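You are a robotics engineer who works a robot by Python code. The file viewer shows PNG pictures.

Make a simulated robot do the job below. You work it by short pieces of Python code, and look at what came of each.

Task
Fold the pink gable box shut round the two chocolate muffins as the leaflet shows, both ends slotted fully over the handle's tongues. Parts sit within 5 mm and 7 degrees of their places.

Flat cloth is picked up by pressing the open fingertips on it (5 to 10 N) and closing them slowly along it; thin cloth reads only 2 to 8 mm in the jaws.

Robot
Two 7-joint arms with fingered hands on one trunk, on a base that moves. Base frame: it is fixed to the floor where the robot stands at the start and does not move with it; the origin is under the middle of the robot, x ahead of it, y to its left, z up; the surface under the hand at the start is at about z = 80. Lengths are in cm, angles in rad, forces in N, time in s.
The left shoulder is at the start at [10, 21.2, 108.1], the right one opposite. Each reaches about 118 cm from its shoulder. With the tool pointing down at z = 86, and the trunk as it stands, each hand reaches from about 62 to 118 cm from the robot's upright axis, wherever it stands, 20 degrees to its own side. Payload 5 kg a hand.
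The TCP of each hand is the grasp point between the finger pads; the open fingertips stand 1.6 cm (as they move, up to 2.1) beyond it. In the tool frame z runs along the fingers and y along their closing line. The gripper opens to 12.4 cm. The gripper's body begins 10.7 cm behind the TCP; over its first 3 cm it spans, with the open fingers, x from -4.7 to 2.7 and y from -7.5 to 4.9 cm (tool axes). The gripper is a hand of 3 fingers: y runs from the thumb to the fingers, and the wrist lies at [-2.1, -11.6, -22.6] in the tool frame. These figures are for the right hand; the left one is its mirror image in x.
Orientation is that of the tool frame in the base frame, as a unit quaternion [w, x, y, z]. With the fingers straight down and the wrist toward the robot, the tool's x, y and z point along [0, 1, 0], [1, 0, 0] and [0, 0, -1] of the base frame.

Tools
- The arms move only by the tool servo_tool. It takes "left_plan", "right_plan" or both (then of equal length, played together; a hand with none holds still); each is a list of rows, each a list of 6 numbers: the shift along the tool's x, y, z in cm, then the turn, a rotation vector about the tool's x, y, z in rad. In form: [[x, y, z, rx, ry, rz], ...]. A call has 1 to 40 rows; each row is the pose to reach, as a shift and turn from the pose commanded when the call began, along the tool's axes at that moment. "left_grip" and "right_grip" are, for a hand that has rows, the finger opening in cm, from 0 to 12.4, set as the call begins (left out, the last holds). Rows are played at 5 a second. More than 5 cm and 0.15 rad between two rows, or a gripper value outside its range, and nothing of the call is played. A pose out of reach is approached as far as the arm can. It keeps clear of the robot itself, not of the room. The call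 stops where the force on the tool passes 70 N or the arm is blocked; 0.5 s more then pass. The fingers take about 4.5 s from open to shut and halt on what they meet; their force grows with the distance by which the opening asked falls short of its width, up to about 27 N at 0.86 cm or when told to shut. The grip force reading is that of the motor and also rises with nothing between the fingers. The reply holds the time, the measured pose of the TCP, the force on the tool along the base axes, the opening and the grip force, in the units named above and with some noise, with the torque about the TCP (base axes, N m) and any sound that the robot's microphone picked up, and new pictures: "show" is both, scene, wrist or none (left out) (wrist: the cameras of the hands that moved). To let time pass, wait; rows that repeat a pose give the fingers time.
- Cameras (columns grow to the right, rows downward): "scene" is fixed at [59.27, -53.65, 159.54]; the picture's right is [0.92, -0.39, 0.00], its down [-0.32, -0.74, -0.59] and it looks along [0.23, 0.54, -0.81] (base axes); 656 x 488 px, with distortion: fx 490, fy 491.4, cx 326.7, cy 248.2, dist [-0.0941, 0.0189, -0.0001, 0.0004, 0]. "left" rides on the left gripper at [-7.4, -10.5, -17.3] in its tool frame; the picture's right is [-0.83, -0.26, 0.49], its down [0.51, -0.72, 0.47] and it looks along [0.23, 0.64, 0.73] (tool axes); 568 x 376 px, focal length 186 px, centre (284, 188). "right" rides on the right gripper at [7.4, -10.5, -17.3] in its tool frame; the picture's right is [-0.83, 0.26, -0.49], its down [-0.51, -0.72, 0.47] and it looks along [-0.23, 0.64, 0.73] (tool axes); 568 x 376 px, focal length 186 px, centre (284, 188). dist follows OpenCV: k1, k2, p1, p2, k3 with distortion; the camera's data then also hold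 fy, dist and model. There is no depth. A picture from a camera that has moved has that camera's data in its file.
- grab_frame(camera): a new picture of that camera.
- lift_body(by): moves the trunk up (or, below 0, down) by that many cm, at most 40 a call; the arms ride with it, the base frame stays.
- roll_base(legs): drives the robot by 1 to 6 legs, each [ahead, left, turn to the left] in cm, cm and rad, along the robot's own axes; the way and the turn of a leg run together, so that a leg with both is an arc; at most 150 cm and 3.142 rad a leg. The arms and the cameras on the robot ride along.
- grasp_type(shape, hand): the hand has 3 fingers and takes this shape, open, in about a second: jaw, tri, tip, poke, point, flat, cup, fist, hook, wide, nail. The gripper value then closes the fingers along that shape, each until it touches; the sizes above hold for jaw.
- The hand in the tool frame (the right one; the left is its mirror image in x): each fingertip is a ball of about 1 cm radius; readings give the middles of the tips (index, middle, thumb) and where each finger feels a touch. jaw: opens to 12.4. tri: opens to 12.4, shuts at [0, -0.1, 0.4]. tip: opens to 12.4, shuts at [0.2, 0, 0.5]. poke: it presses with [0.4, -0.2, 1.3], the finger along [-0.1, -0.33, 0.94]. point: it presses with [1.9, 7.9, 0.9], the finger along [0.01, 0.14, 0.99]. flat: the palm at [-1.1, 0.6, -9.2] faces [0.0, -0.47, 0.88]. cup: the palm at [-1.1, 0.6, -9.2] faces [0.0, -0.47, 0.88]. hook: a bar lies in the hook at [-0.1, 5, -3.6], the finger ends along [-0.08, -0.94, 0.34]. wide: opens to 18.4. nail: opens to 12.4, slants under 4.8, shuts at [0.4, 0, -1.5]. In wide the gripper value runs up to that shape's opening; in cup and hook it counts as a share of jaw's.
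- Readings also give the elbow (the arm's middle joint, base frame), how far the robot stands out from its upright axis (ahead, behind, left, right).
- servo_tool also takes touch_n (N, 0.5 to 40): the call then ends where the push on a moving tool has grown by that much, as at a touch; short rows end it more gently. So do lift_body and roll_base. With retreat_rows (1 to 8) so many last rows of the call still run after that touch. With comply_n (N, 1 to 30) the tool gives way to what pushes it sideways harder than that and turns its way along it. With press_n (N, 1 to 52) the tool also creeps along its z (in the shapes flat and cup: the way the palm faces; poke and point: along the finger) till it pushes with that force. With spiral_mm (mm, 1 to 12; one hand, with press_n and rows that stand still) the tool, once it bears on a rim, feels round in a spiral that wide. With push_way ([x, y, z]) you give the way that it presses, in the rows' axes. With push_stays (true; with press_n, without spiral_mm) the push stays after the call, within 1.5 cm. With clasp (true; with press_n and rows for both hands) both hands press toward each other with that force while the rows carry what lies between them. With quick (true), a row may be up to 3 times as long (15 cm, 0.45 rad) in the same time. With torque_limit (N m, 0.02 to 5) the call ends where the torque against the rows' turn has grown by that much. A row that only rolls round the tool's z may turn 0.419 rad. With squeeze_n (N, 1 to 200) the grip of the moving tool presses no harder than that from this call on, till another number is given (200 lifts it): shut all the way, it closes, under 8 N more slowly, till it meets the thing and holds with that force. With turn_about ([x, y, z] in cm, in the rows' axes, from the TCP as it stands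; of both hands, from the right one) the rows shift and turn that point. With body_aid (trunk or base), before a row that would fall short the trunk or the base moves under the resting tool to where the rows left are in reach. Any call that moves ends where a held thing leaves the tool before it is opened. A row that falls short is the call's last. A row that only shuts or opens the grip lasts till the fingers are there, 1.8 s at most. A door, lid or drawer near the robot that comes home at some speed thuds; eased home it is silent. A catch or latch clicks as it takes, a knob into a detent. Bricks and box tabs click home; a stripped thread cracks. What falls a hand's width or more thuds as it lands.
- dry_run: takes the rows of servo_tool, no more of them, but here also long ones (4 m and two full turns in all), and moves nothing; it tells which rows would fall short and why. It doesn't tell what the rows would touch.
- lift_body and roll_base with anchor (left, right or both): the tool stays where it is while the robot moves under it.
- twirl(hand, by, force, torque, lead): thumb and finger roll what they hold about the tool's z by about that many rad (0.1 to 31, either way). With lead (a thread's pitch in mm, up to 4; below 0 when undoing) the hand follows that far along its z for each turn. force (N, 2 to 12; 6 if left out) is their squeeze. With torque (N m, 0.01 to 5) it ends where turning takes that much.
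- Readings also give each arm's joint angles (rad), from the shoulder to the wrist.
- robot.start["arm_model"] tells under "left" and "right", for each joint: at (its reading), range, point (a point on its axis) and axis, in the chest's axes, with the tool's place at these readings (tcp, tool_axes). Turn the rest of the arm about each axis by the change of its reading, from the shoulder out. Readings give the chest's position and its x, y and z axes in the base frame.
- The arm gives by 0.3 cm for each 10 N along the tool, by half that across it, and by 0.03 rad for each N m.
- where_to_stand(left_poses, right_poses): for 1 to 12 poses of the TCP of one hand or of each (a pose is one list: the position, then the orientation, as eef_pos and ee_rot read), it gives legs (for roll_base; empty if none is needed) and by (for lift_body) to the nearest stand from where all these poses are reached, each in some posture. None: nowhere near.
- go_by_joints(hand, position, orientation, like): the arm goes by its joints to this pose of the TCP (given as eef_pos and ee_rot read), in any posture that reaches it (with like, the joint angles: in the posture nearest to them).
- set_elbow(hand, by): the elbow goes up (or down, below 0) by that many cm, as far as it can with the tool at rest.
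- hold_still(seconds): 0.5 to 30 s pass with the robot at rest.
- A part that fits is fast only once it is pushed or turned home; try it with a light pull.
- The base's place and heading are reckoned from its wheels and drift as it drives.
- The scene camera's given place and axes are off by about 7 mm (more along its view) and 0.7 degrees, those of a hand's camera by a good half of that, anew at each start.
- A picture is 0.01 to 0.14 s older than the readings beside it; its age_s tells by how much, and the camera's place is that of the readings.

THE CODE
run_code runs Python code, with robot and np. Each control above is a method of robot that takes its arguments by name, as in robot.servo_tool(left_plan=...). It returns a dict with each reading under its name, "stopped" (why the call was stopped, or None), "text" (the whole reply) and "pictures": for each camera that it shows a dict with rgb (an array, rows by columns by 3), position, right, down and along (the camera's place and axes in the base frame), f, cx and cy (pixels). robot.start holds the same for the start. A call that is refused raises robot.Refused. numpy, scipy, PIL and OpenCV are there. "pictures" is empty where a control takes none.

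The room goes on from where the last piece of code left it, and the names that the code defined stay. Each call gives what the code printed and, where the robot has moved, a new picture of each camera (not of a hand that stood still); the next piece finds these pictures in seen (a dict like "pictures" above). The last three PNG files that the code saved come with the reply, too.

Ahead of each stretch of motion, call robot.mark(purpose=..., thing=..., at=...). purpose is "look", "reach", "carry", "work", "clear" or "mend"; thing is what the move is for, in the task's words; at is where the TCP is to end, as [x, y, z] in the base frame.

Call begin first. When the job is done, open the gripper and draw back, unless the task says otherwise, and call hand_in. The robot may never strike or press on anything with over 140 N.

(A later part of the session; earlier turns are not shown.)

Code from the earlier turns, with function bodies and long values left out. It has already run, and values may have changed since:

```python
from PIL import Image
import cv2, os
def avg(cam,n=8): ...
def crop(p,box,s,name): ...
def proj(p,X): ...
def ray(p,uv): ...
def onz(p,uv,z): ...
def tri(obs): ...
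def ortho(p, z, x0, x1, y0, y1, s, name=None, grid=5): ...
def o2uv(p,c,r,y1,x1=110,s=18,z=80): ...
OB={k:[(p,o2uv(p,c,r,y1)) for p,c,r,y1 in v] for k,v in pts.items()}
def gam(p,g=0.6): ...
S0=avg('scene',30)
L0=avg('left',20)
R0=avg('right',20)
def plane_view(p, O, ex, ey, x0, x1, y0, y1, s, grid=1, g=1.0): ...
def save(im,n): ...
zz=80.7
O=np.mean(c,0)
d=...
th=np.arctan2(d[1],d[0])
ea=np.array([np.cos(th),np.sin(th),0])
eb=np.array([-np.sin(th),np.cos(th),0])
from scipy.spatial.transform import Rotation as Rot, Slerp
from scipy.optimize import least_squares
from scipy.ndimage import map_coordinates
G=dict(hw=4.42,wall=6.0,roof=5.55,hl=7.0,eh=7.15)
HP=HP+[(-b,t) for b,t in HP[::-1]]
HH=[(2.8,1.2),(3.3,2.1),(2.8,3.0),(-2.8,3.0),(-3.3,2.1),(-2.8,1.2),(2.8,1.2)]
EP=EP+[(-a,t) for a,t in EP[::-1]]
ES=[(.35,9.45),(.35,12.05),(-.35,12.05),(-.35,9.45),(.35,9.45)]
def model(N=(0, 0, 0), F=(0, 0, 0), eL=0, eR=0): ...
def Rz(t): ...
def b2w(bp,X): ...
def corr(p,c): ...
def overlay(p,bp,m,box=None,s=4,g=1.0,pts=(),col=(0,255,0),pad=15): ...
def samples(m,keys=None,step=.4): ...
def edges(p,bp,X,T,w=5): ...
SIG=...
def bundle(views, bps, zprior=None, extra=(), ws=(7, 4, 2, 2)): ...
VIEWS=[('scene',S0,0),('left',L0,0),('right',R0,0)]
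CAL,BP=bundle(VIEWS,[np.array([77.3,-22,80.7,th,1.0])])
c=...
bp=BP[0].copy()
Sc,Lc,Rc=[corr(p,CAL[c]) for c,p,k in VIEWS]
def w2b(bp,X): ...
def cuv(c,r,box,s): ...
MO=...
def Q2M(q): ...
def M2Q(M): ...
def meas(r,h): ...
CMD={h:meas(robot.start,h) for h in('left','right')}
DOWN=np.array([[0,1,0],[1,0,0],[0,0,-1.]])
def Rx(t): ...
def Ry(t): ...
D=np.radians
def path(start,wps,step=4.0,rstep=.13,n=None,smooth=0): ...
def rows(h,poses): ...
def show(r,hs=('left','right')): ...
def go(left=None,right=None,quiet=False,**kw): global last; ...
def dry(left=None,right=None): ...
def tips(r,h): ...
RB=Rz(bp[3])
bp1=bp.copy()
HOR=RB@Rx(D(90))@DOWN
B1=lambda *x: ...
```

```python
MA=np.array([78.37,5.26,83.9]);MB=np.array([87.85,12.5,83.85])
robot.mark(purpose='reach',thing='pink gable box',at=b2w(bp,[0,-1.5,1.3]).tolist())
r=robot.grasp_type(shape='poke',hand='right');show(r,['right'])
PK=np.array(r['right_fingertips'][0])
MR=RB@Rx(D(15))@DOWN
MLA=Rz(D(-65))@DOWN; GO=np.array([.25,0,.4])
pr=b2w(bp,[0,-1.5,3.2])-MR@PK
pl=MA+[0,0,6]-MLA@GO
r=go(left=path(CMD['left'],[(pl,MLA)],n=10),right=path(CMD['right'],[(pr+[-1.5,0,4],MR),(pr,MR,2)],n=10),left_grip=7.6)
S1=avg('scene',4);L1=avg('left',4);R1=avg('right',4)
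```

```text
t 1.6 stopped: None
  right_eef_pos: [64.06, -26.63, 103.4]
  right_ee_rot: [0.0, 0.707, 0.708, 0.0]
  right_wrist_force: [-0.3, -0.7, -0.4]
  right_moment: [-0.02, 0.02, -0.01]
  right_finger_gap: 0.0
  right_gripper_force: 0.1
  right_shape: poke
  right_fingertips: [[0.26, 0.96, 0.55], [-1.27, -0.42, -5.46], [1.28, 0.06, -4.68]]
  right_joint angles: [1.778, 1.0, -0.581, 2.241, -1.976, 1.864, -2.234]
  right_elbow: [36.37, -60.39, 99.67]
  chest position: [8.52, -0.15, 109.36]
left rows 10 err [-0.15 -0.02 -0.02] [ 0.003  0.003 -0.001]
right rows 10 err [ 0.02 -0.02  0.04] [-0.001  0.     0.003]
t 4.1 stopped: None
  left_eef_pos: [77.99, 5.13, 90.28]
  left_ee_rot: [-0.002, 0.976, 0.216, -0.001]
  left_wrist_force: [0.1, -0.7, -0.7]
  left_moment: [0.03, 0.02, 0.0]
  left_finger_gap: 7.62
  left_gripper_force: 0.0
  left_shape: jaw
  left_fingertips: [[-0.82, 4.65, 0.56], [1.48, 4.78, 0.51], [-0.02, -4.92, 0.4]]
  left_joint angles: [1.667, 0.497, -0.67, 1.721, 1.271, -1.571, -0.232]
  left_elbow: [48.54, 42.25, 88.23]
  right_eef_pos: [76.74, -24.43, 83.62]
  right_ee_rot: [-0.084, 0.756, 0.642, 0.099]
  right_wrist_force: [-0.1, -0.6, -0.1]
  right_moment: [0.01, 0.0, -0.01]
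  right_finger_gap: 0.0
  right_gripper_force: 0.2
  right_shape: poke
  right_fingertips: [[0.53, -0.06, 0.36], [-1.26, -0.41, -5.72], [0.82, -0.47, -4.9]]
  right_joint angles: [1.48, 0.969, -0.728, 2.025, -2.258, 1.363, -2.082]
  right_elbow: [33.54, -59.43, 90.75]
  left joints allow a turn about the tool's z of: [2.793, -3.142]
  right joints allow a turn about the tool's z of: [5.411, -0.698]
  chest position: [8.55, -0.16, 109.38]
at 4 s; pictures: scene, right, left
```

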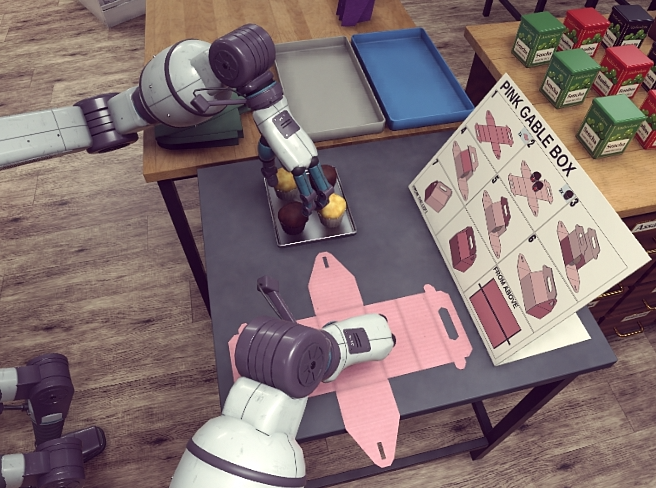

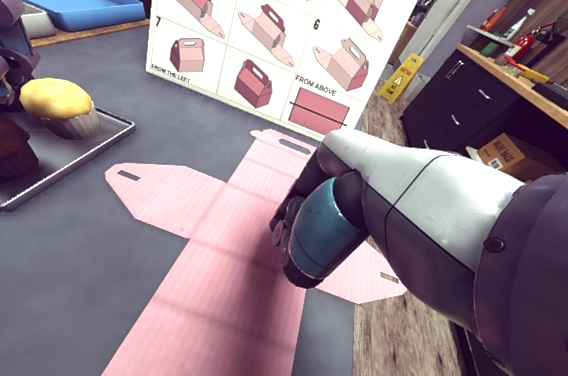

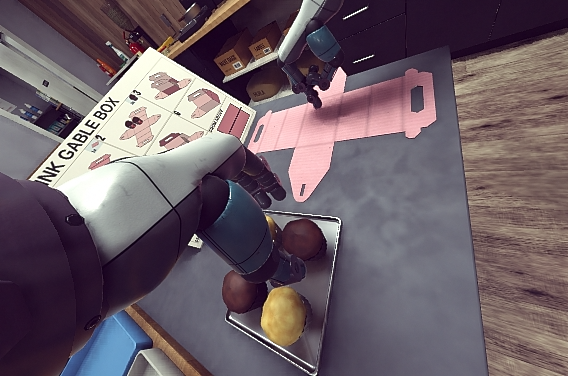

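```python
VIEWS+=[('left',L1,0),('right',R1,0),('scene',S1,0)]
CAL,BP=bundle(VIEWS,BP);bp=BP[0].copy();RB=Rz(bp[3])
PK=np.array(last['right_fingertips'][0])
robot.mark(purpose='reach',thing='pink gable box',at=b2w(bp,[0,-1.5,1.3]).tolist())
pr=b2w(bp,[0,-1.5,2.0])-MR@PK
r=go(right=path(CMD['right'],[(pr,MR,.6),(pr-[0,0,1.8],MR,.2)]),touch_n=2.0)
print(tips(r,'right'),w2b(bp,tips(r,'right')[0]))
```

```text
scene 331 0.11; left 162 0.1; right 314 0.2; left 273 0.12; right 236 0.17; scene 288 0.11; 
{'scene': array([-0.088,  0.107,  2.522, -0.011,  0.01 , -0.002]), 'left': array([ 0.082, -0.06 , -0.324, -0.006,  0.001, -0.003]), 'right': array([ 0.228, -0.099,  0.379, -0.001,  0.005, -0.004])} [array([ 77.685, -22.526,  80.398,  -0.163,   0.986])] [0.187 0.002 0.096 0.075 0.002]
right rows 12 err [-0.08 -0.04  0.75] [-0.001  0.     0.003]
t 6.8 stopped: stopped in row 11 (right hand): the force on the tool changed by as much as was asked; the commanded pose now lies on the row's line, as far along as the tool got
  right_eef_pos: [77.32, -24.63, 81.53]
  right_ee_rot: [-0.084, 0.756, 0.642, 0.099]
  right_wrist_force: [0.3, -0.5, 0.9]
  right_moment: [0.04, 0.03, 0.0]
  right_finger_gap: 0.0
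  right_gripper_force: 0.1
  right_shape: poke
  right_fingertips: [[0.54, 0.14, 0.32], [-1.26, -0.41, -5.72], [0.91, -0.51, -5.09]]
  right_touch: [[-0.23, 0.48, 1.3], -, -]
  right_joint angles: [1.457, 0.963, -0.742, 2.002, -2.285, 1.328, -2.089]
  right_elbow: [33.38, -58.93, 90.13]
  right joints allow a turn about the tool's z of: [5.411, -0.698]
  chest position: [8.51, -0.15, 109.38]
  stopped in row 11 (right hand): the force on the tool changed by as much as was asked; the commanded pose now lies on the row's line, as far along as the tool got
[[ 77.55606037 -24.05649726  81.35979392]
 [ 76.4790316  -27.21781062  86.73289423]
 [ 76.74638383 -24.97241524  86.68267079]] [ 0.1239926  -1.55285998  0.97502359]
at 7 s; pictures: scene, right
```

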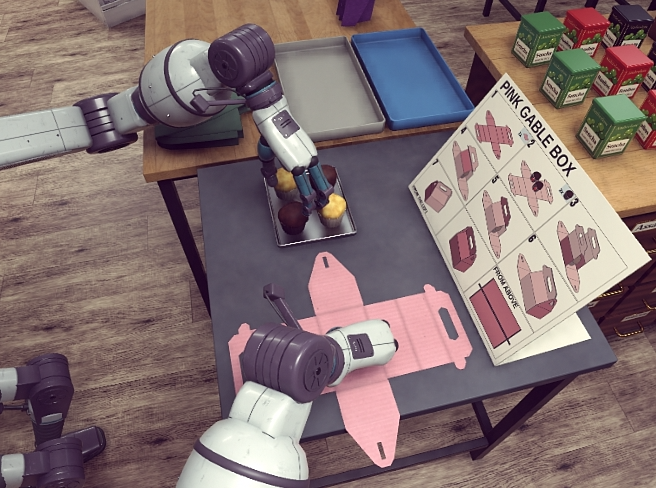

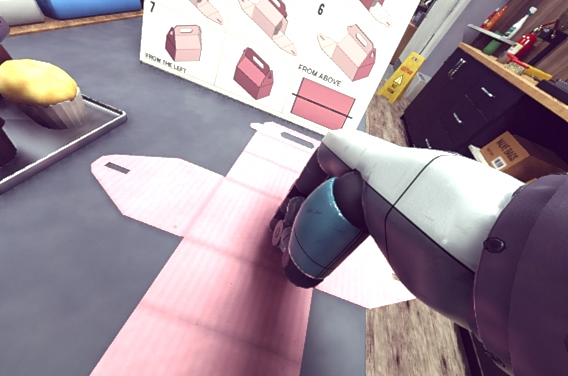

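```python
R2=avg('right',4);VIEWS+=[('right',R2,0)]
p0,m0=CMD['right'];pe=p0+RB@[0,-9.1,0]
robot.mark(purpose='work',thing='pink gable box',at=pe.tolist())
r=go(right=path(CMD['right'],[(p0+RB@[0,-1,0],m0,.5),(pe+RB@[0,1,0],m0,1.0),(pe,m0,.5)]),press_n=2.5,push_way=(m0.T@[0,0,-1]).tolist())
```

```text
right rows 12 err [-0.01  0.12  0.03] [ 0.001 -0.003 -0.01 ]
t 9.7 stopped: None
  right_eef_pos: [75.83, -33.49, 81.56]
  right_ee_rot: [-0.083, 0.759, 0.638, 0.101]
  right_wrist_force: [0.4, 0.8, 4.0]
  right_moment: [-0.01, -0.01, 0.0]
  right_finger_gap: 0.0
  right_gripper_force: 0.1
  right_shape: poke
  right_fingertips: [[0.49, 0.16, 0.44], [-1.26, -0.41, -5.72], [0.87, -0.41, -5.08]]
  right_touch: [[-0.29, 0.47, 1.4], -, -]
  right_joint angles: [1.379, 1.134, -0.677, 1.984, -2.162, 1.196, -2.185]
  right_elbow: [27.09, -63.66, 93.68]
  right joints allow a turn about the tool's z of: [5.411, -0.524]
  chest position: [8.49, -0.13, 109.39]
at 10 s; pictures: scene, right
```

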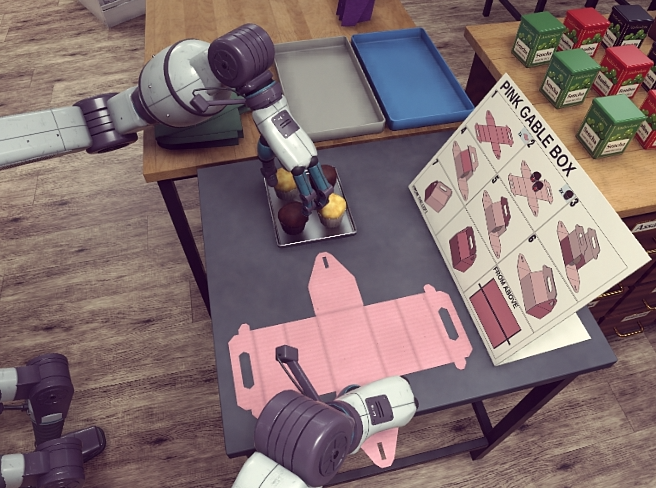

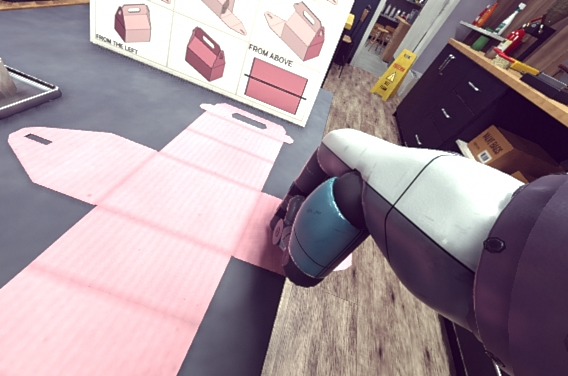

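```python
R3=avg('right',4);VIEWS+=[('right',R3,0)]
CAL,BP=bundle(VIEWS,BP,zprior=(80.2,.05));bp=BP[0].copy();RB=Rz(bp[3])
Sc,Lc,Rc=[corr(p,CAL[c]) for c,p,k in VIEWS[:3]]
MU={k:tri(list(zip((Sc,Lc,Rc),v)))[0] for k,v in MO.items()};print(MU)
for uv in (cuv(660,1100,(126,130),6),cuv(870,718,(126,130),6)): print('edge R',w2b(bp,onz(Rc,uv,80)))
for uv in (cuv(65,878,(212,235),4),cuv(530,768,(212,235),4),cuv(1090,642,(212,235),4)): print('edge S',w2b(bp,onz(Sc,uv,80)))
PIN=RB@np.array([[1,0,0],[0,0,1],[0,-1,0.]])
def mix(A,B,t): return A@Rot.from_rotvec(t*Rot.from_matrix(A.T@B).as_rotvec()).as_matrix()
m0=CMD['right'][1]
wp=[(b2w(bp,[0,-19,7]),mix(m0,PIN,.4)),(b2w(bp,[0,-25,3]),mix(m0,PIN,.85)),(b2w(bp,[.2,-23.5,0]),PIN,2),(b2w(bp,[.2,-16.4,0]),PIN,1.8)]
dry(right=[w[:2] for w in wp])
def circ(c,r): t=np.linspace(0,2*np.pi,40)[:,None]; return np.array(c)+r*(np.cos(t)*[1,0,0]+np.sin(t)*[0,1,0])
W=np.array([0,0,0,0,1.])
mm={k+str(i):circ([v[0],v[1],z],r) for k,v in MU.items() for i,(z,r) in enumerate(((80.3,2.0),(83.9,2.9)))}
save(overlay(corr(L1,CAL['left']),W,mm,g=.6),'a.png');save(overlay(Rc,W,mm,g=.6),'b.png')
crop(R1,(140,0,420,140),4,'c.png')
```

```text
scene 331 0.11; left 162 0.11; right 311 0.19; left 273 0.12; right 234 0.24; scene 288 0.1; right 175 0.18; right 204 0.24; 
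{'scene': array([ 0.097,  0.185,  2.157, -0.012,  0.009, -0.005]), 'left': array([ 0.129, -0.008, -0.286, -0.007,  0.   , -0.005]), 'right': array([ 0.383, -0.103,  0.448, -0.001,  0.003, -0.007])} [array([ 77.803, -22.701,  80.178,  -0.16 ,   0.992])] [0.048 0.001 0.067 0.055 0.001]
{'A': array([78.0482273 ,  4.95125693, 84.14489576]), 'B': array([87.3710055 , 12.15953324, 84.03970565]), 'Y1': array([79.86352066, 13.97528111, 84.46870953]), 'Y2': array([85.56028832,  3.84503191, 84.47505101])}
edge R [-18.94479033 -12.88823115  -0.17989953]
edge R [ -4.68729703 -13.22110859  -0.17989953]
edge S [-22.95719615 -12.90329861  -0.17989953]
edge S [ -4.55019897 -12.99081602  -0.17989953]
edge S [ 19.13285228 -13.778652    -0.17989953]
every row is in reach
right fingertips at the last pose, as now bent (base frame): [[75.9, -38.5, 79.9], [73.3, -44.3, 80.5], [75.6, -43.9, 80.5]]
box (211, 200, 339, 357) 7
box (38, 57, 182, 158) 7
at 10 s; pictures: scene, a.png, b.png, c.png
```

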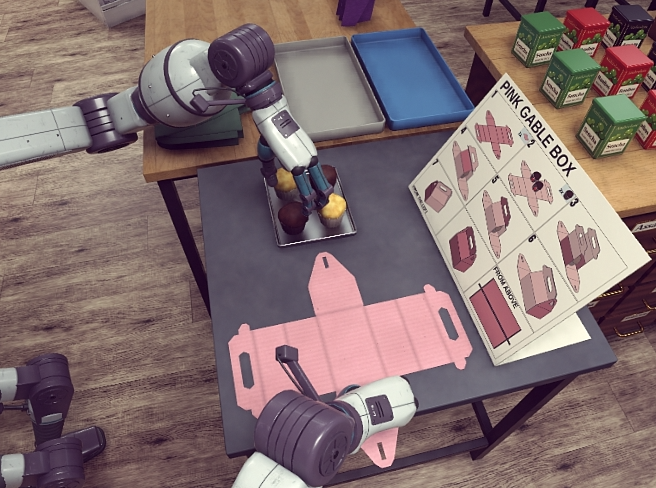

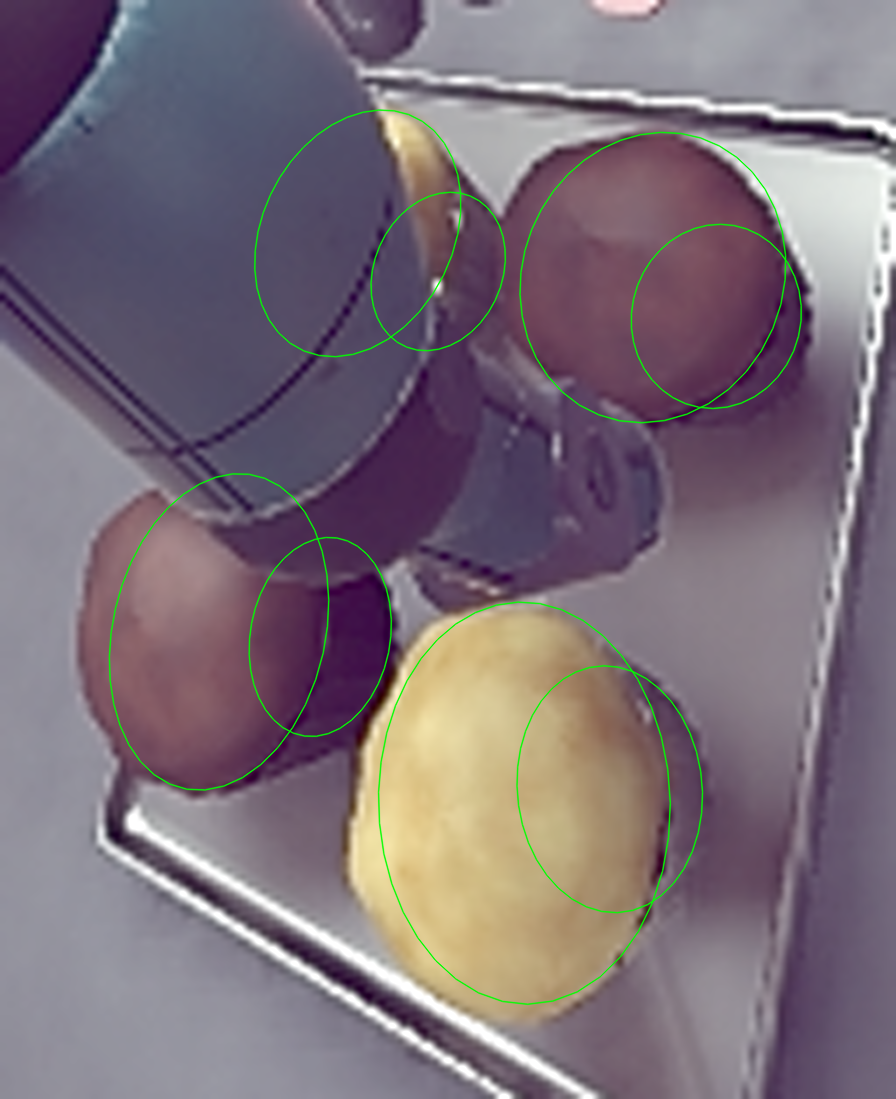

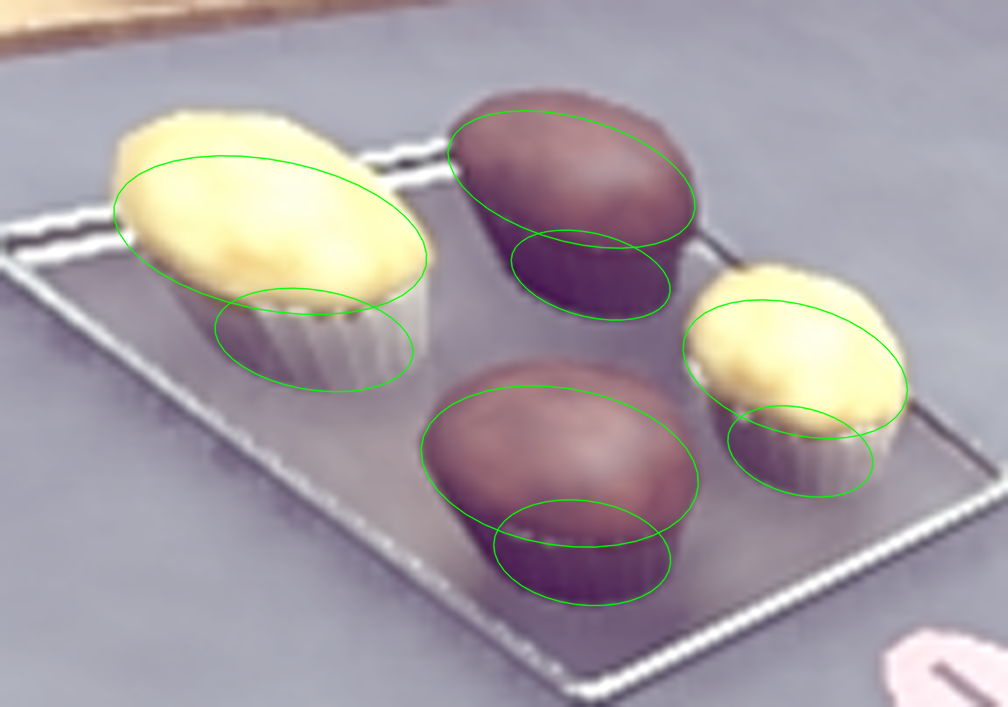

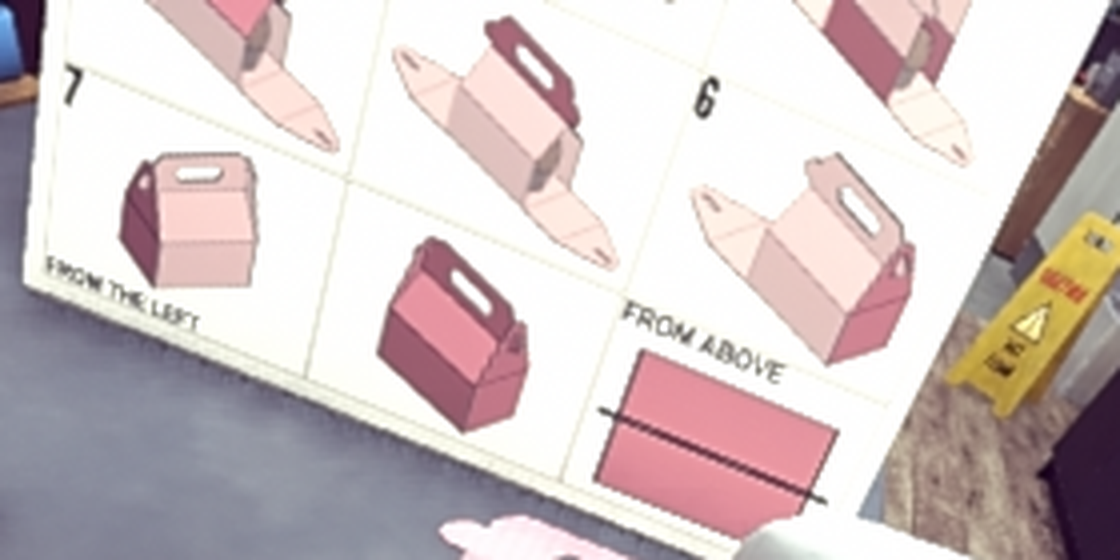

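```python
MA=np.array([78.05,4.97,83.15]);MB=np.array([87.4,12.18,83.15]);GO=np.array([.2,0,.45])
robot.mark(purpose='reach',thing='pink gable box',at=wp[-1][0].tolist())
p0,m0=CMD['right']
pr=path(CMD['right'],[(p0+[0,-.5,2],m0,2)]+wp[:2]+[(b2w(bp,[.2,-24,0]),PIN,2)],smooth=1)
pl=path(CMD['left'],[(MA+[0,0,3.5]-MLA@GO,MLA),(MA-MLA@GO,MLA)],n=len(pr))
r=go(left=pl,right=pr)
r=robot.grasp_type(shape='jaw',hand='right');show(r,['right'])
```

```text
left rows 16 err [-0.12 -0.05 -0.05] [0.004 0.001 0.001]
right rows 16 err [ 0.04 -0.03 -0.21] [0.003 0.001 0.012]
t 13.4 stopped: None
  left_eef_pos: [77.75, 4.84, 83.55]
  left_ee_rot: [-0.002, 0.976, 0.217, 0.0]
  left_wrist_force: [0.1, 0.6, 1.0]
  left_moment: [0.05, 0.0, 0.03]
  left_finger_gap: 7.62
  left_gripper_force: 0.0
  left_shape: jaw
  left_fingertips: [[-0.82, 4.65, 0.56], [1.48, 4.78, 0.51], [-0.02, -4.92, 0.4]]
  left_joint angles: [1.573, 0.511, -0.691, 1.733, 1.218, -1.492, -0.267]
  left_elbow: [46.13, 42.51, 85.09]
  right_eef_pos: [74.24, -46.26, 79.97]
  right_ee_rot: [0.706, -0.704, 0.053, -0.052]
  right_wrist_force: [1.4, -1.6, -0.2]
  right_moment: [0.01, 0.0, -0.01]
  right_finger_gap: 0.0
  right_gripper_force: 0.0
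  right_shape: poke
  right_fingertips: [[0.38, 0.09, 0.36], [-1.26, -0.41, -5.72], [0.9, -0.5, -4.93]]
  right_joint angles: [1.21, 1.122, -0.476, 1.319, -1.047, 1.501, -1.466]
  right_elbow: [24.79, -63.59, 91.21]
  left joints allow a turn about the tool's z of: [2.793, -2.967]
  right joints allow a turn about the tool's z of: [0.873, -1.571]
  chest position: [8.55, -0.16, 109.38]
t 14.3 stopped: None
  right_eef_pos: [74.22, -46.24, 79.97]
  right_ee_rot: [-0.704, 0.706, -0.051, 0.052]
  right_wrist_force: [-0.3, 0.1, -0.4]
  right_moment: [-0.01, 0.0, 0.03]
  right_finger_gap: 11.65
  right_gripper_force: 0.0
  right_shape: jaw
  right_fingertips: [[0.75, 6.49, 0.62], [-1.62, 6.74, 0.58], [0.08, -6.87, 0.3]]
  right_joint angles: [1.21, 1.122, -0.478, 1.319, -1.049, 1.501, -1.468]
  right_elbow: [24.63, -63.69, 91.43]
  chest position: [8.53, -0.15, 109.38]
at 14 s; pictures: scene, right, left
```

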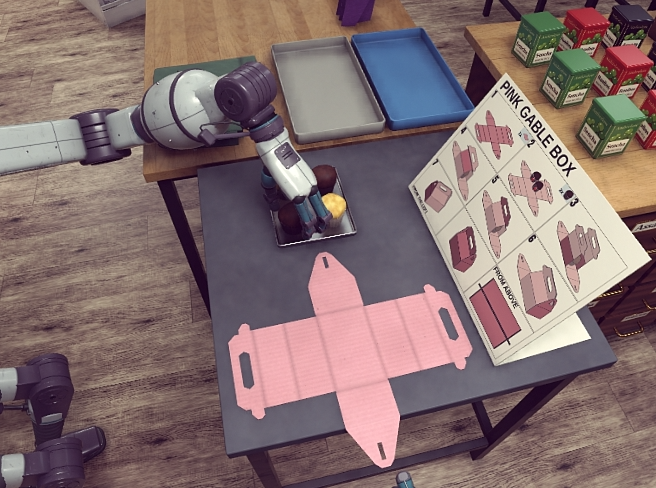

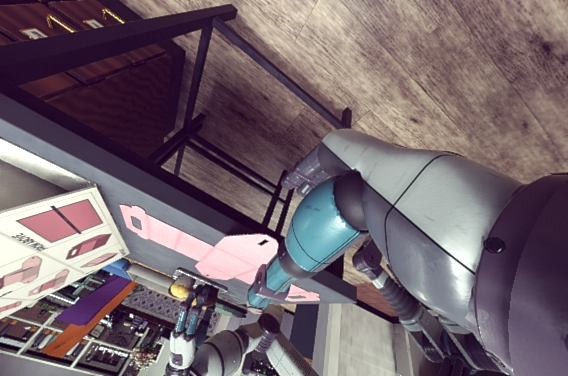

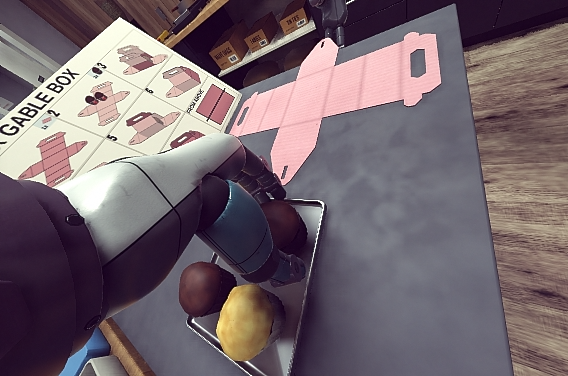

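```python
S2=avg('scene',6);L2=avg('left',4);R4=avg('right',4);VIEWS+=[('left',L2,0),('right',R4,0),('scene',S2,0)]
pp=b2w(bp,[.2,-16.2,.12])
robot.mark(purpose='reach',thing='pink gable box',at=pp.tolist())
pr=path(CMD['right'],[(pp,PIN)],n=12)
r=go(left=[CMD['left']],right=pr+[pr[-1]]*12,left_grip=4.5,right_grip=0,squeeze_n=4)
```

```text
left rows 24 err [-0.13 -0.03 -0.05] [0.004 0.001 0.001]
right rows 24 err [ 0.03 -0.23 -0.15] [-0.    -0.001  0.003]
t 19.7 stopped: None
  left_eef_pos: [77.74, 4.86, 83.55]
  left_ee_rot: [-0.002, 0.976, 0.217, 0.0]
  left_wrist_force: [-1.2, 0.2, -0.2]
  left_mean force: [0.06, -0.16, 0.21]
  left_moment: [-0.03, 0.0, -0.01]
  left_finger_gap: 4.61
  left_gripper_force: 2.9
  left_shape: jaw
  left_fingertips: [[-0.92, 3.2, 0.45], [1.57, 3.28, 0.44], [-0.03, -3.15, 0.37]]
  left_touch: [[-0.82, 2.4, 0.31], -, [-0.15, -2.3, 0.19]]
  left_joint angles: [1.573, 0.511, -0.691, 1.733, 1.218, -1.494, -0.267]
  left_elbow: [46.13, 42.51, 85.09]
  right_eef_pos: [75.46, -38.82, 80.15]
  right_ee_rot: [-0.705, 0.705, -0.055, 0.056]
  right_wrist_force: [-0.9, 0.1, 0.6]
  right_mean force: [-0.09, -0.06, -0.21]
  right_moment: [0.02, -0.03, -0.02]
  right_finger_gap: 3.99
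  right_gripper_force: 0.2
  right_shape: jaw
  right_fingertips: [[0.91, 6.4, 0.6], [-1.61, 0.6, 0.47], [0.06, -2.07, 0.3]]
  right_joint angles: [1.208, 1.087, -0.497, 1.457, -1.094, 1.398, -1.339]
  right_elbow: [25.5, -62.77, 89.88]
  left joints allow a turn about the tool's z of: [2.793, -2.967]
  right joints allow a turn about the tool's z of: [1.047, -1.745]
  chest position: [8.53, -0.15, 109.38]
at 20 s; pictures: scene, right, left
```

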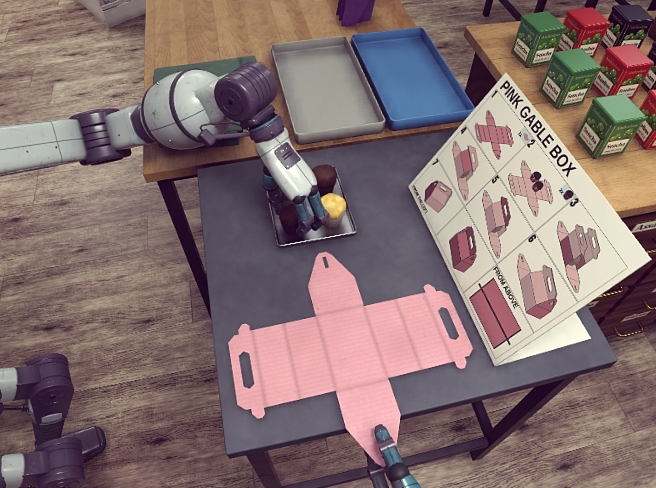

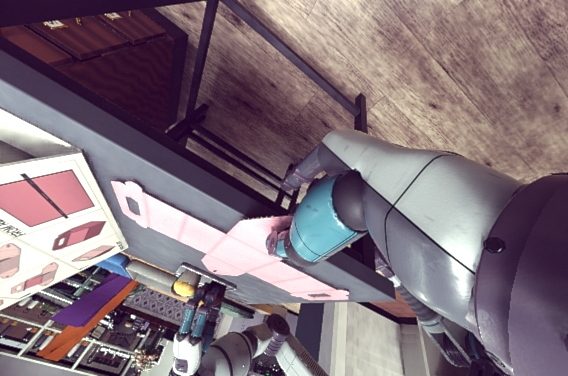

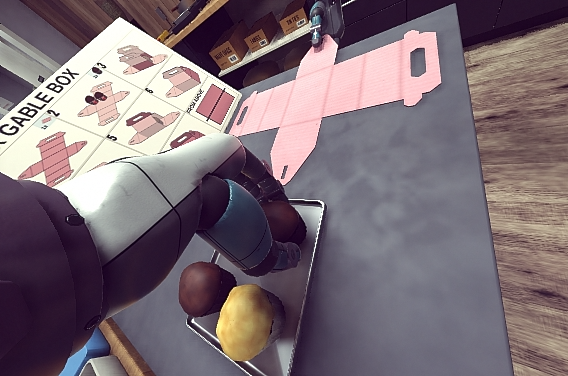

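```python
r=robot.grab_frame(camera='right');print(r['text'])
R5=avg('right',4);L3=avg('left',4)
save(overlay(corr(R5,CAL['right']),bp,model(),(230,120,400,290),6,.5,[(x,1) for x in tips(last,'right')]),'a.png')
save(overlay(corr(L3,CAL['left']),bp,None,(220,150,340,290),7,.5,[(x,1) for x in tips(last,'left')]),'b.png')
```

```text
taken
at 20 s; pictures: a.png, b.png
```

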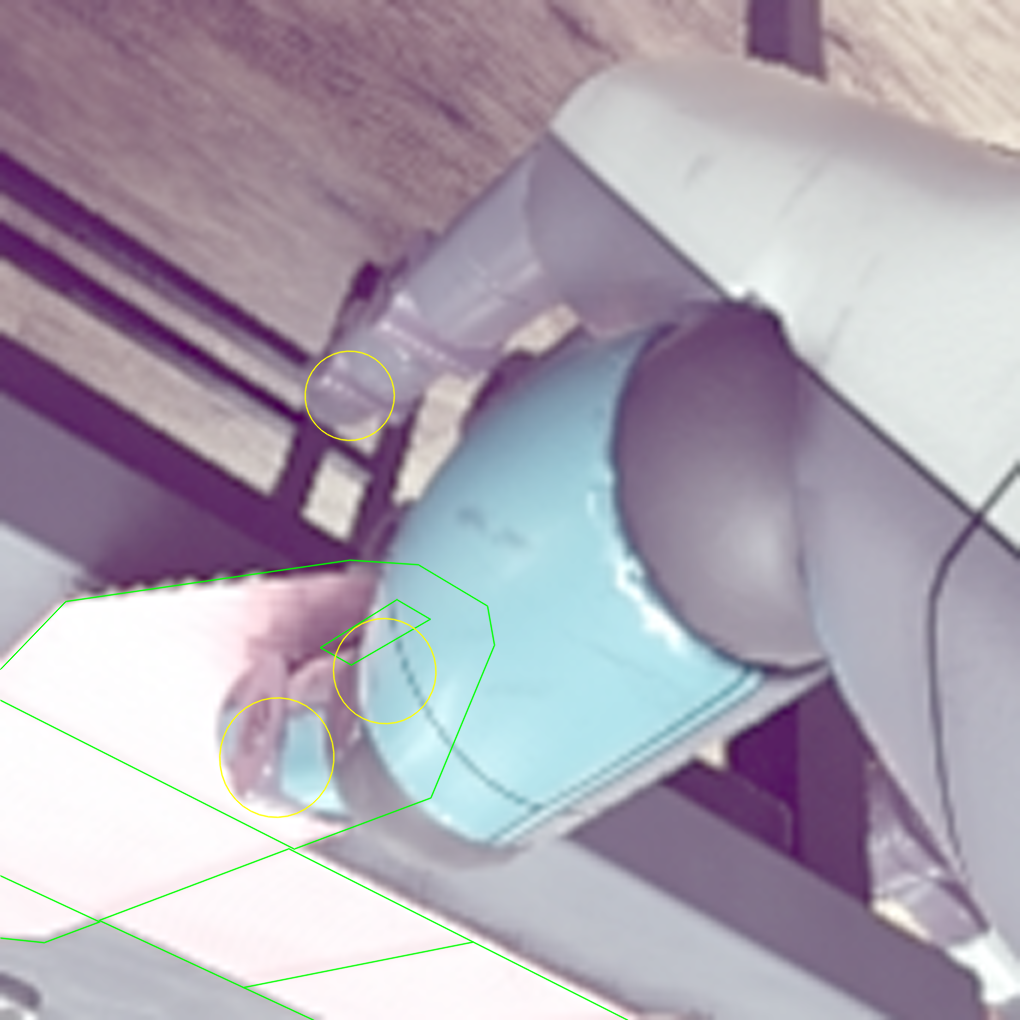

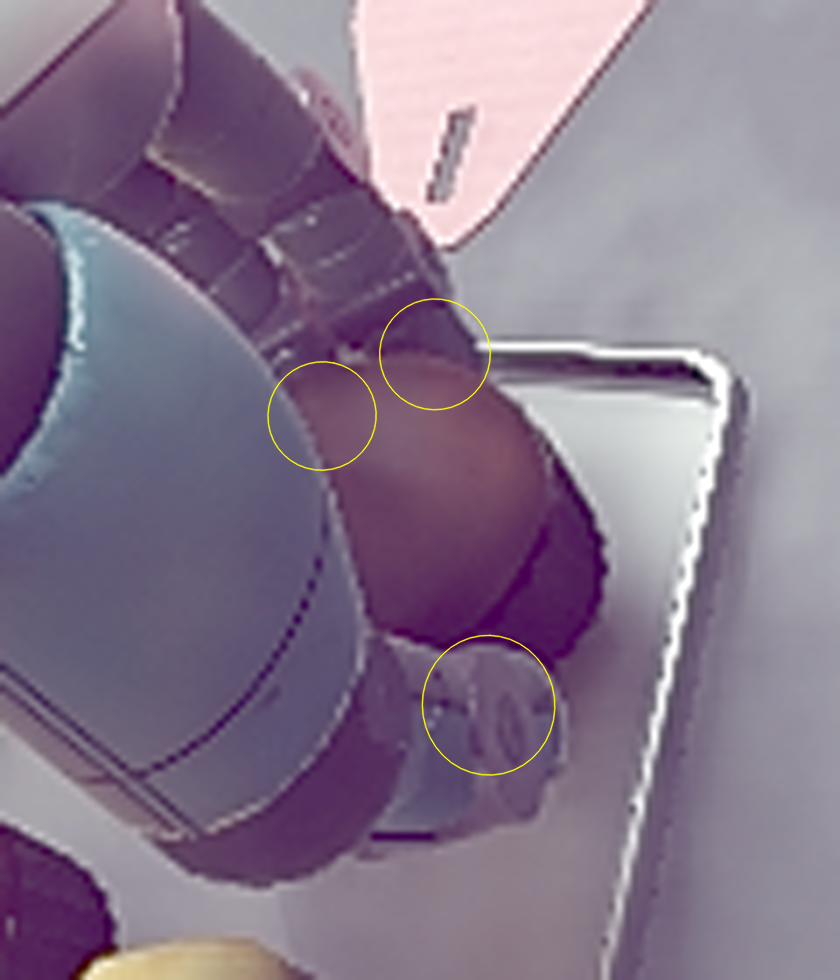

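```python
robot.mark(purpose='mend',thing='pink gable box',at=pp.tolist())
r=go(right=[CMD['right']]*3,right_grip=4.6,squeeze_n=10)
```

```text
right rows 3 err [ 0.03 -0.22 -0.15] [-0.003  0.     0.002]
t 21.4 stopped: None
  right_eef_pos: [75.46, -38.81, 80.15]
  right_ee_rot: [-0.704, 0.706, -0.056, 0.056]
  right_wrist_force: [-0.6, -0.5, 0.1]
  right_mean force: [0.17, 0.25, 0.04]
  right_moment: [0.03, -0.02, 0.0]
  right_finger_gap: 4.75
  right_gripper_force: 0.1
  right_shape: jaw
  right_fingertips: [[0.87, 3.3, 0.54], [-1.65, 3.25, 0.47], [-0.06, -3.46, 0.3]]
  right_joint angles: [1.208, 1.087, -0.497, 1.457, -1.094, 1.398, -1.339]
  right_elbow: [25.5, -62.77, 89.88]
  right joints allow a turn about the tool's z of: [1.047, -1.745]
  chest position: [8.53, -0.15, 109.38]
at 21 s; pictures: scene, right
```

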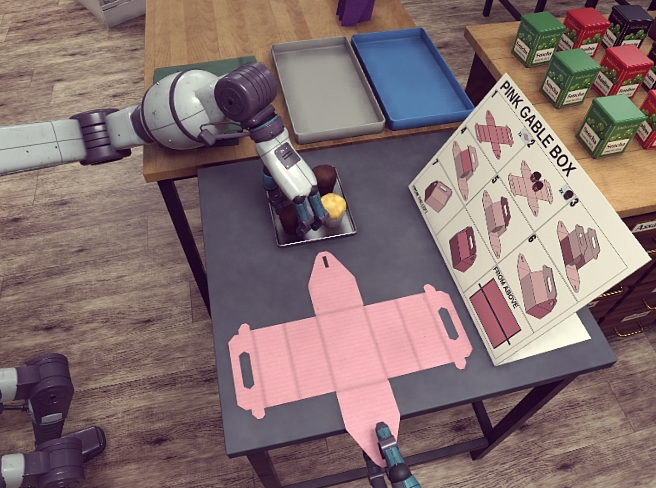

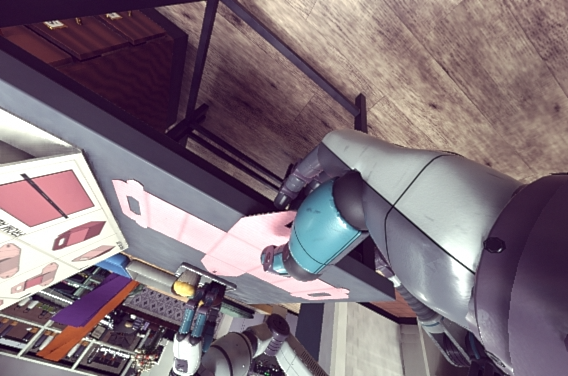

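```python
R6=avg('right',4)
robot.mark(purpose='reach',thing='pink gable box',at=pp.tolist())
r=go(right=[CMD['right']]*2,right_grip=0,squeeze_n=10)
R7=avg('right',4)
save(np.vstack([overlay(corr(p,CAL['right']),bp,model(),(100,170,360,310),4,.8) for p in (R5,R6,R7)]),'a.png')
```

```text
right rows 2 err [ 0.02 -0.22 -0.16] [-0.003  0.     0.002]
t 24.5 stopped: None
  right_eef_pos: [75.45, -38.81, 80.14]
  right_ee_rot: [-0.704, 0.706, -0.056, 0.056]
  right_wrist_force: [0.7, 0.0, -0.1]
  right_mean force: [-0.2, -0.12, 0.15]
  right_moment: [-0.04, -0.03, 0.0]
  right_finger_gap: 0.01
  right_gripper_force: 10.4
  right_shape: jaw
  right_fingertips: [[0.87, 0.63, 0.51], [-1.61, 0.72, 0.46], [0.02, -1.11, 0.36]]
  right_touch: [[0.91, -0.02, 0.57], [-1.54, -0.03, 0.57], [-0.04, -0.34, 0.31]]
  right_joint angles: [1.21, 1.087, -0.497, 1.457, -1.094, 1.398, -1.339]
  right_elbow: [25.5, -62.77, 89.88]
  right joints allow a turn about the tool's z of: [1.047, -1.745]
  chest position: [8.53, -0.15, 109.38]
at 25 s; pictures: scene, right, a.png
```

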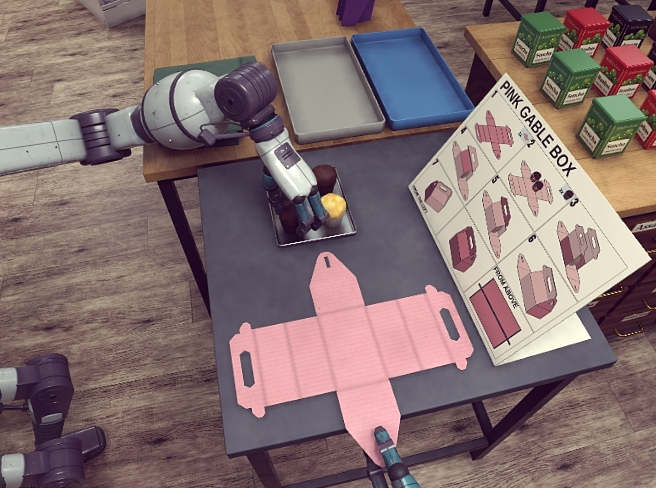

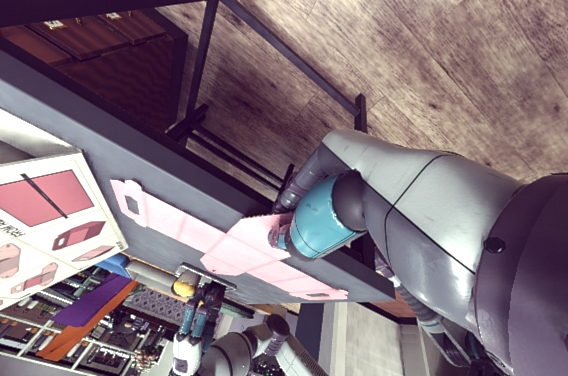

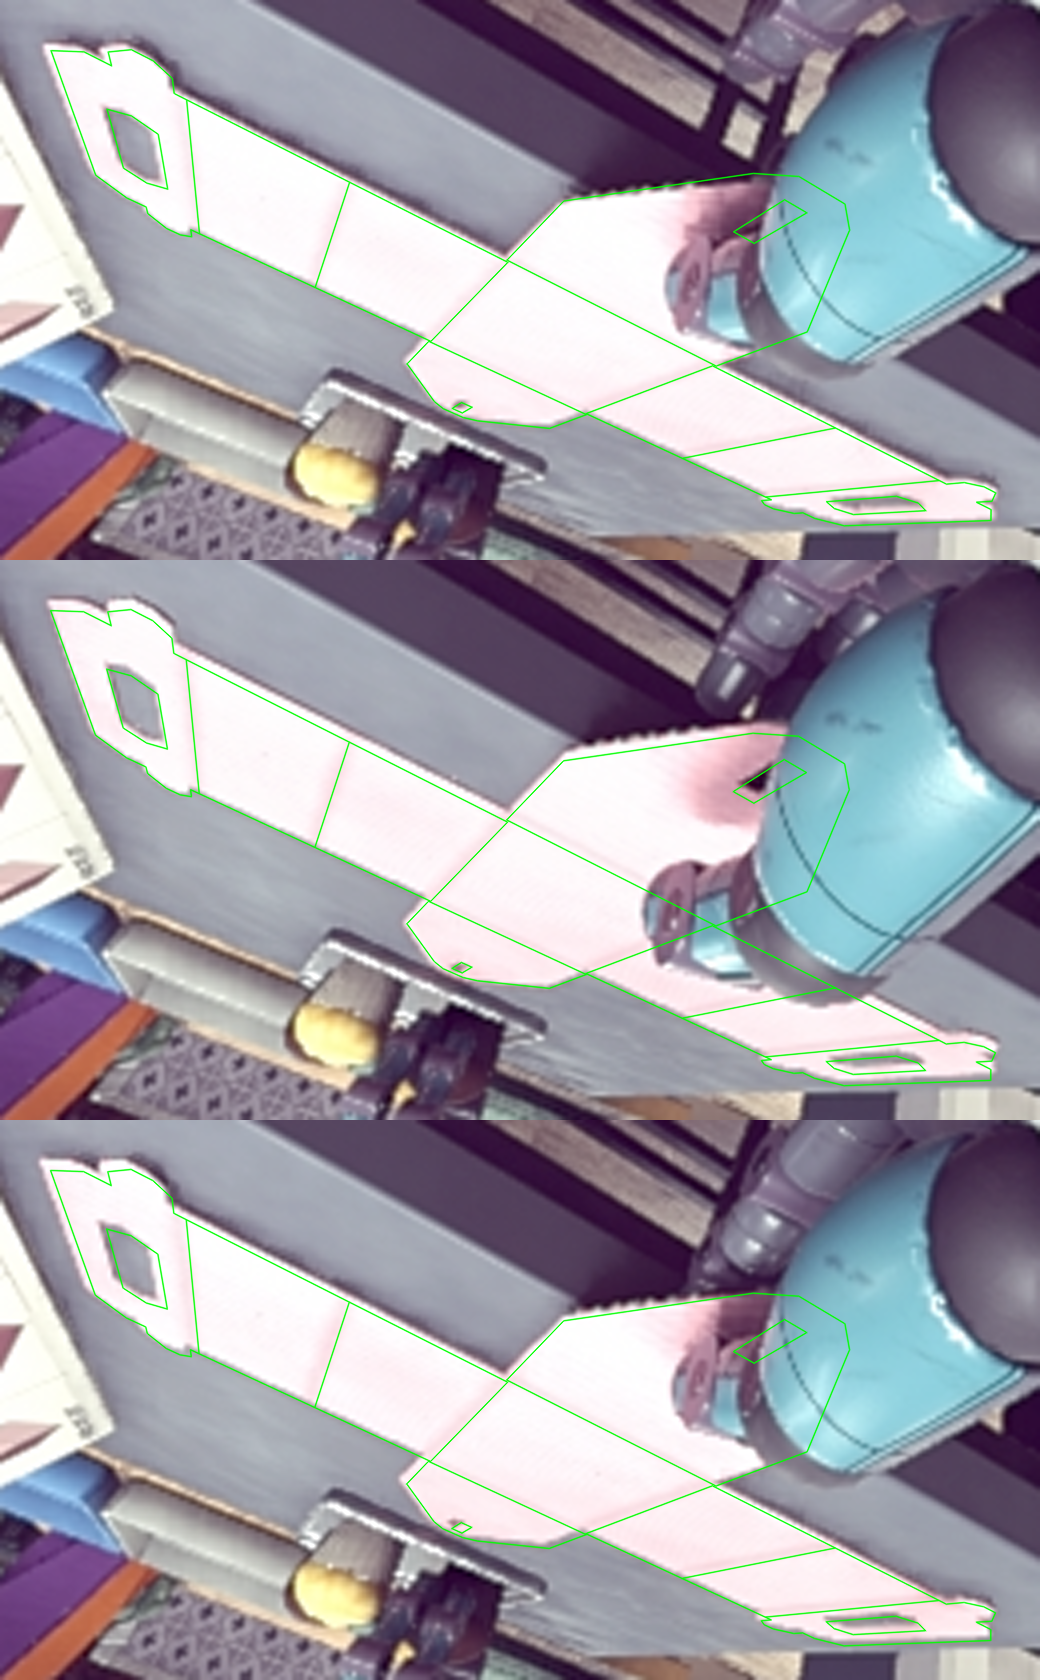

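```python
p0,m0=CMD['right'];pe=p0+Rz(D(-1))@RB@[0,-8.9,-.1]
robot.mark(purpose='work',thing='pink gable box',at=pe.tolist())
pr=path(CMD['right'],[(p0+RB@[0,-.6,0],m0,.3),(pe+RB@[0,.6,0],m0,1.0),(pe,m0,.3)])
pl0=CMD['left'][0]
pl=[CMD['left']]*5+path(CMD['left'],[(pl0+[0,0,1],MLA,.5),(pl0+[0,0,5],MLA,1.0)])
r=go(left=pl,right=pr,left_grip=3.6)
```

```text
left rows 12 err [-0.1   0.08 -0.2 ] [0.004 0.001 0.001]
right rows 12 err [ 0.06 -0.06 -0.06] [ 0.    -0.     0.002]
t 27.4 stopped: None
  left_eef_pos: [77.77, 4.97, 88.4]
  left_ee_rot: [-0.002, 0.976, 0.217, 0.0]
  left_wrist_force: [-0.4, -0.5, -0.3]
  left_moment: [0.01, 0.03, -0.03]
  left_finger_gap: 4.61
  left_gripper_force: 3.4
  left_shape: jaw
  left_fingertips: [[-0.92, 3.2, 0.45], [1.57, 3.28, 0.44], [-0.03, -3.15, 0.37]]
  left_touch: [[-0.89, 2.47, 0.29], -, [-0.14, -2.38, 0.24]]
  left_joint angles: [1.637, 0.499, -0.672, 1.735, 1.253, -1.553, -0.232]
  left_elbow: [47.92, 42.1, 87.14]
  right_eef_pos: [73.92, -47.41, 80.14]
  right_ee_rot: [-0.705, 0.705, -0.056, 0.056]
  right_wrist_force: [0.5, 0.5, 0.4]
  right_moment: [0.0, 0.02, 0.03]
  right_finger_gap: 0.01
  right_gripper_force: 9.8
  right_shape: jaw
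  right_fingertips: [[0.81, 0.56, 0.35], [-1.47, 0.65, 0.49], [0.02, -1.11, 0.36]]
  right_touch: [[0.81, -0.11, 0.45], [-1.43, -0.12, 0.46], [0.0, -0.32, 0.33]]
  right_joint angles: [1.197, 1.131, -0.463, 1.309, -1.045, 1.51, -1.477]
  right_elbow: [24.36, -63.89, 91.11]
  left joints allow a turn about the tool's z of: [2.793, -3.316]
  right joints allow a turn about the tool's z of: [0.873, -1.571]
  chest position: [8.54, -0.15, 109.38]
at 27 s; pictures: scene, right, left
```

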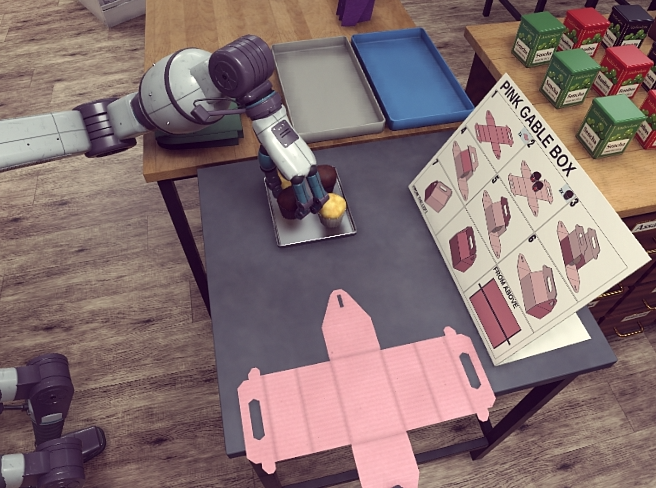

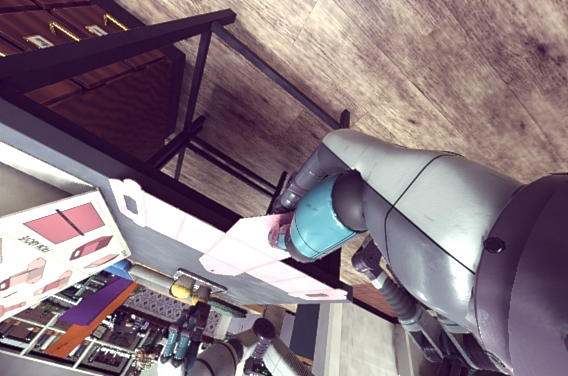

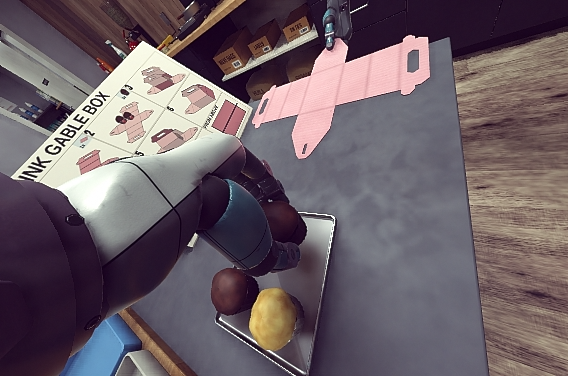

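```python
def fitflat(views,bp,keys=None,ws=(8,4,2,2),m=None):
    X,T,_=samples(m or model(),keys);x=bp[[0,1,3]].copy();f=lambda x:np.array([x[0],x[1],bp[2],x[2],bp[4]])
    ps=[corr(p,CAL[c]) for c,p in views]
    for w in ws:
        ob=[edges(p,f(x),X,T,w) for p in ps]
        o=least_squares(lambda x:np.concatenate([((proj(p,b2w(f(x),X[i]))-E)*n).sum(1) for p,(i,E,n) in zip(ps,ob)]),x,loss='cauchy',f_scale=.25*w);x=o.x
    print([c for c,p in views],len(o.fun),np.median(np.abs(o.fun)).round(2),f(x).round(3));return f(x)
CAL,BP=bundle(VIEWS,BP,zprior=(80.18,.05));bp=BP[0].copy()
S3=avg('scene',4);L4=avg('left',4)
bp1=bp.copy();bp1[:3]=b2w(bp,[.1,-8.8,0]);bp1[3]-=.012
fitflat([('left',L4)],bp1);bp1=fitflat([('scene',S3)],bp1);RB=Rz(bp1[3])
for uv in (cuv(65,878,(212,235),4),cuv(530,768,(212,235),4),cuv(1090,642,(212,235),4)): print('edge S',w2b(bp1,onz(corr(S0,CAL['scene']),uv,80)))
MP=Rz(D(-15))@RB@DOWN; MT=np.array([.1,.05,0])
tp=b2w(bp1,[0,-3.3,0])-MP@MT;tp[2]=83.6
robot.mark(purpose='carry',thing='chocolate muffin',at=tp.tolist())
pl=path(CMD['left'],[(CMD['left'][0]+[0,-5,2],MLA,3),(tp+[0,5,5],MP,3.5),(tp+[0,0,1.3],MP,2)],smooth=1)
d=dry(left=pl)
if 'every row' in d['text']: r=go(left=pl);S4=avg('scene',4);L5=avg('left',4);R8=avg('right',4)
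```

```text
scene 332 0.09; left 162 0.11; right 313 0.25; left 274 0.21; right 234 0.26; scene 289 0.09; right 176 0.25; right 205 0.25; left 329 0.14; right 284 0.26; scene 370 0.12; 
{'scene': array([ 0.028,  0.17 ,  2.033, -0.013,  0.01 , -0.003]), 'left': array([ 0.045, -0.094, -0.333, -0.009,  0.002, -0.004]), 'right': array([ 0.427, -0.042,  0.451, -0.002,  0.003, -0.006])} [array([ 77.78 , -22.773,  80.115,  -0.162,   0.994])] [0.033 0.001 0.034 0.032 0.001]
['left'] 280 0.15 [ 76.617 -31.542  80.115  -0.179   0.994]
['scene'] 331 0.18 [ 76.651 -31.493  80.115  -0.178   0.994]
edge S [-23.18844236  -4.40236257  -0.11568038]
edge S [-4.79283625 -4.21402279 -0.11568038]
edge S [18.88224313 -4.6463164  -0.11568038]
every row is in reach
left fingertips at the last pose, as now bent (base frame): [[78.5, -36.9, 84.2], [79.6, -34.8, 84.3], [73.1, -33.4, 84.4]]
left rows 14 err [-0.04  0.05 -0.2 ] [0.    0.    0.003]
t 30.8 stopped: None
  left_eef_pos: [75.94, -34.74, 84.7]
  left_ee_rot: [0.0, 0.843, 0.537, 0.0]
  left_wrist_force: [1.1, -0.2, -0.9]
  left_moment: [0.01, 0.01, 0.01]
  left_finger_gap: 4.6
  left_gripper_force: 3.7
  left_shape: jaw
  left_fingertips: [[-0.92, 3.2, 0.45], [1.57, 3.28, 0.44], [-0.03, -3.15, 0.37]]
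  left_touch: [[-0.84, 2.37, 0.28], -, [-0.1, -2.29, 0.23]]
  left_joint angles: [1.965, -0.075, -1.302, 1.408, 0.75, -1.433, 0.953]
  left_elbow: [56.55, 14.0, 97.92]
  left joints allow a turn about the tool's z of: [1.92, -1.222]
  chest position: [8.25, -0.07, 109.48]
at 31 s; pictures: scene, right, left
```

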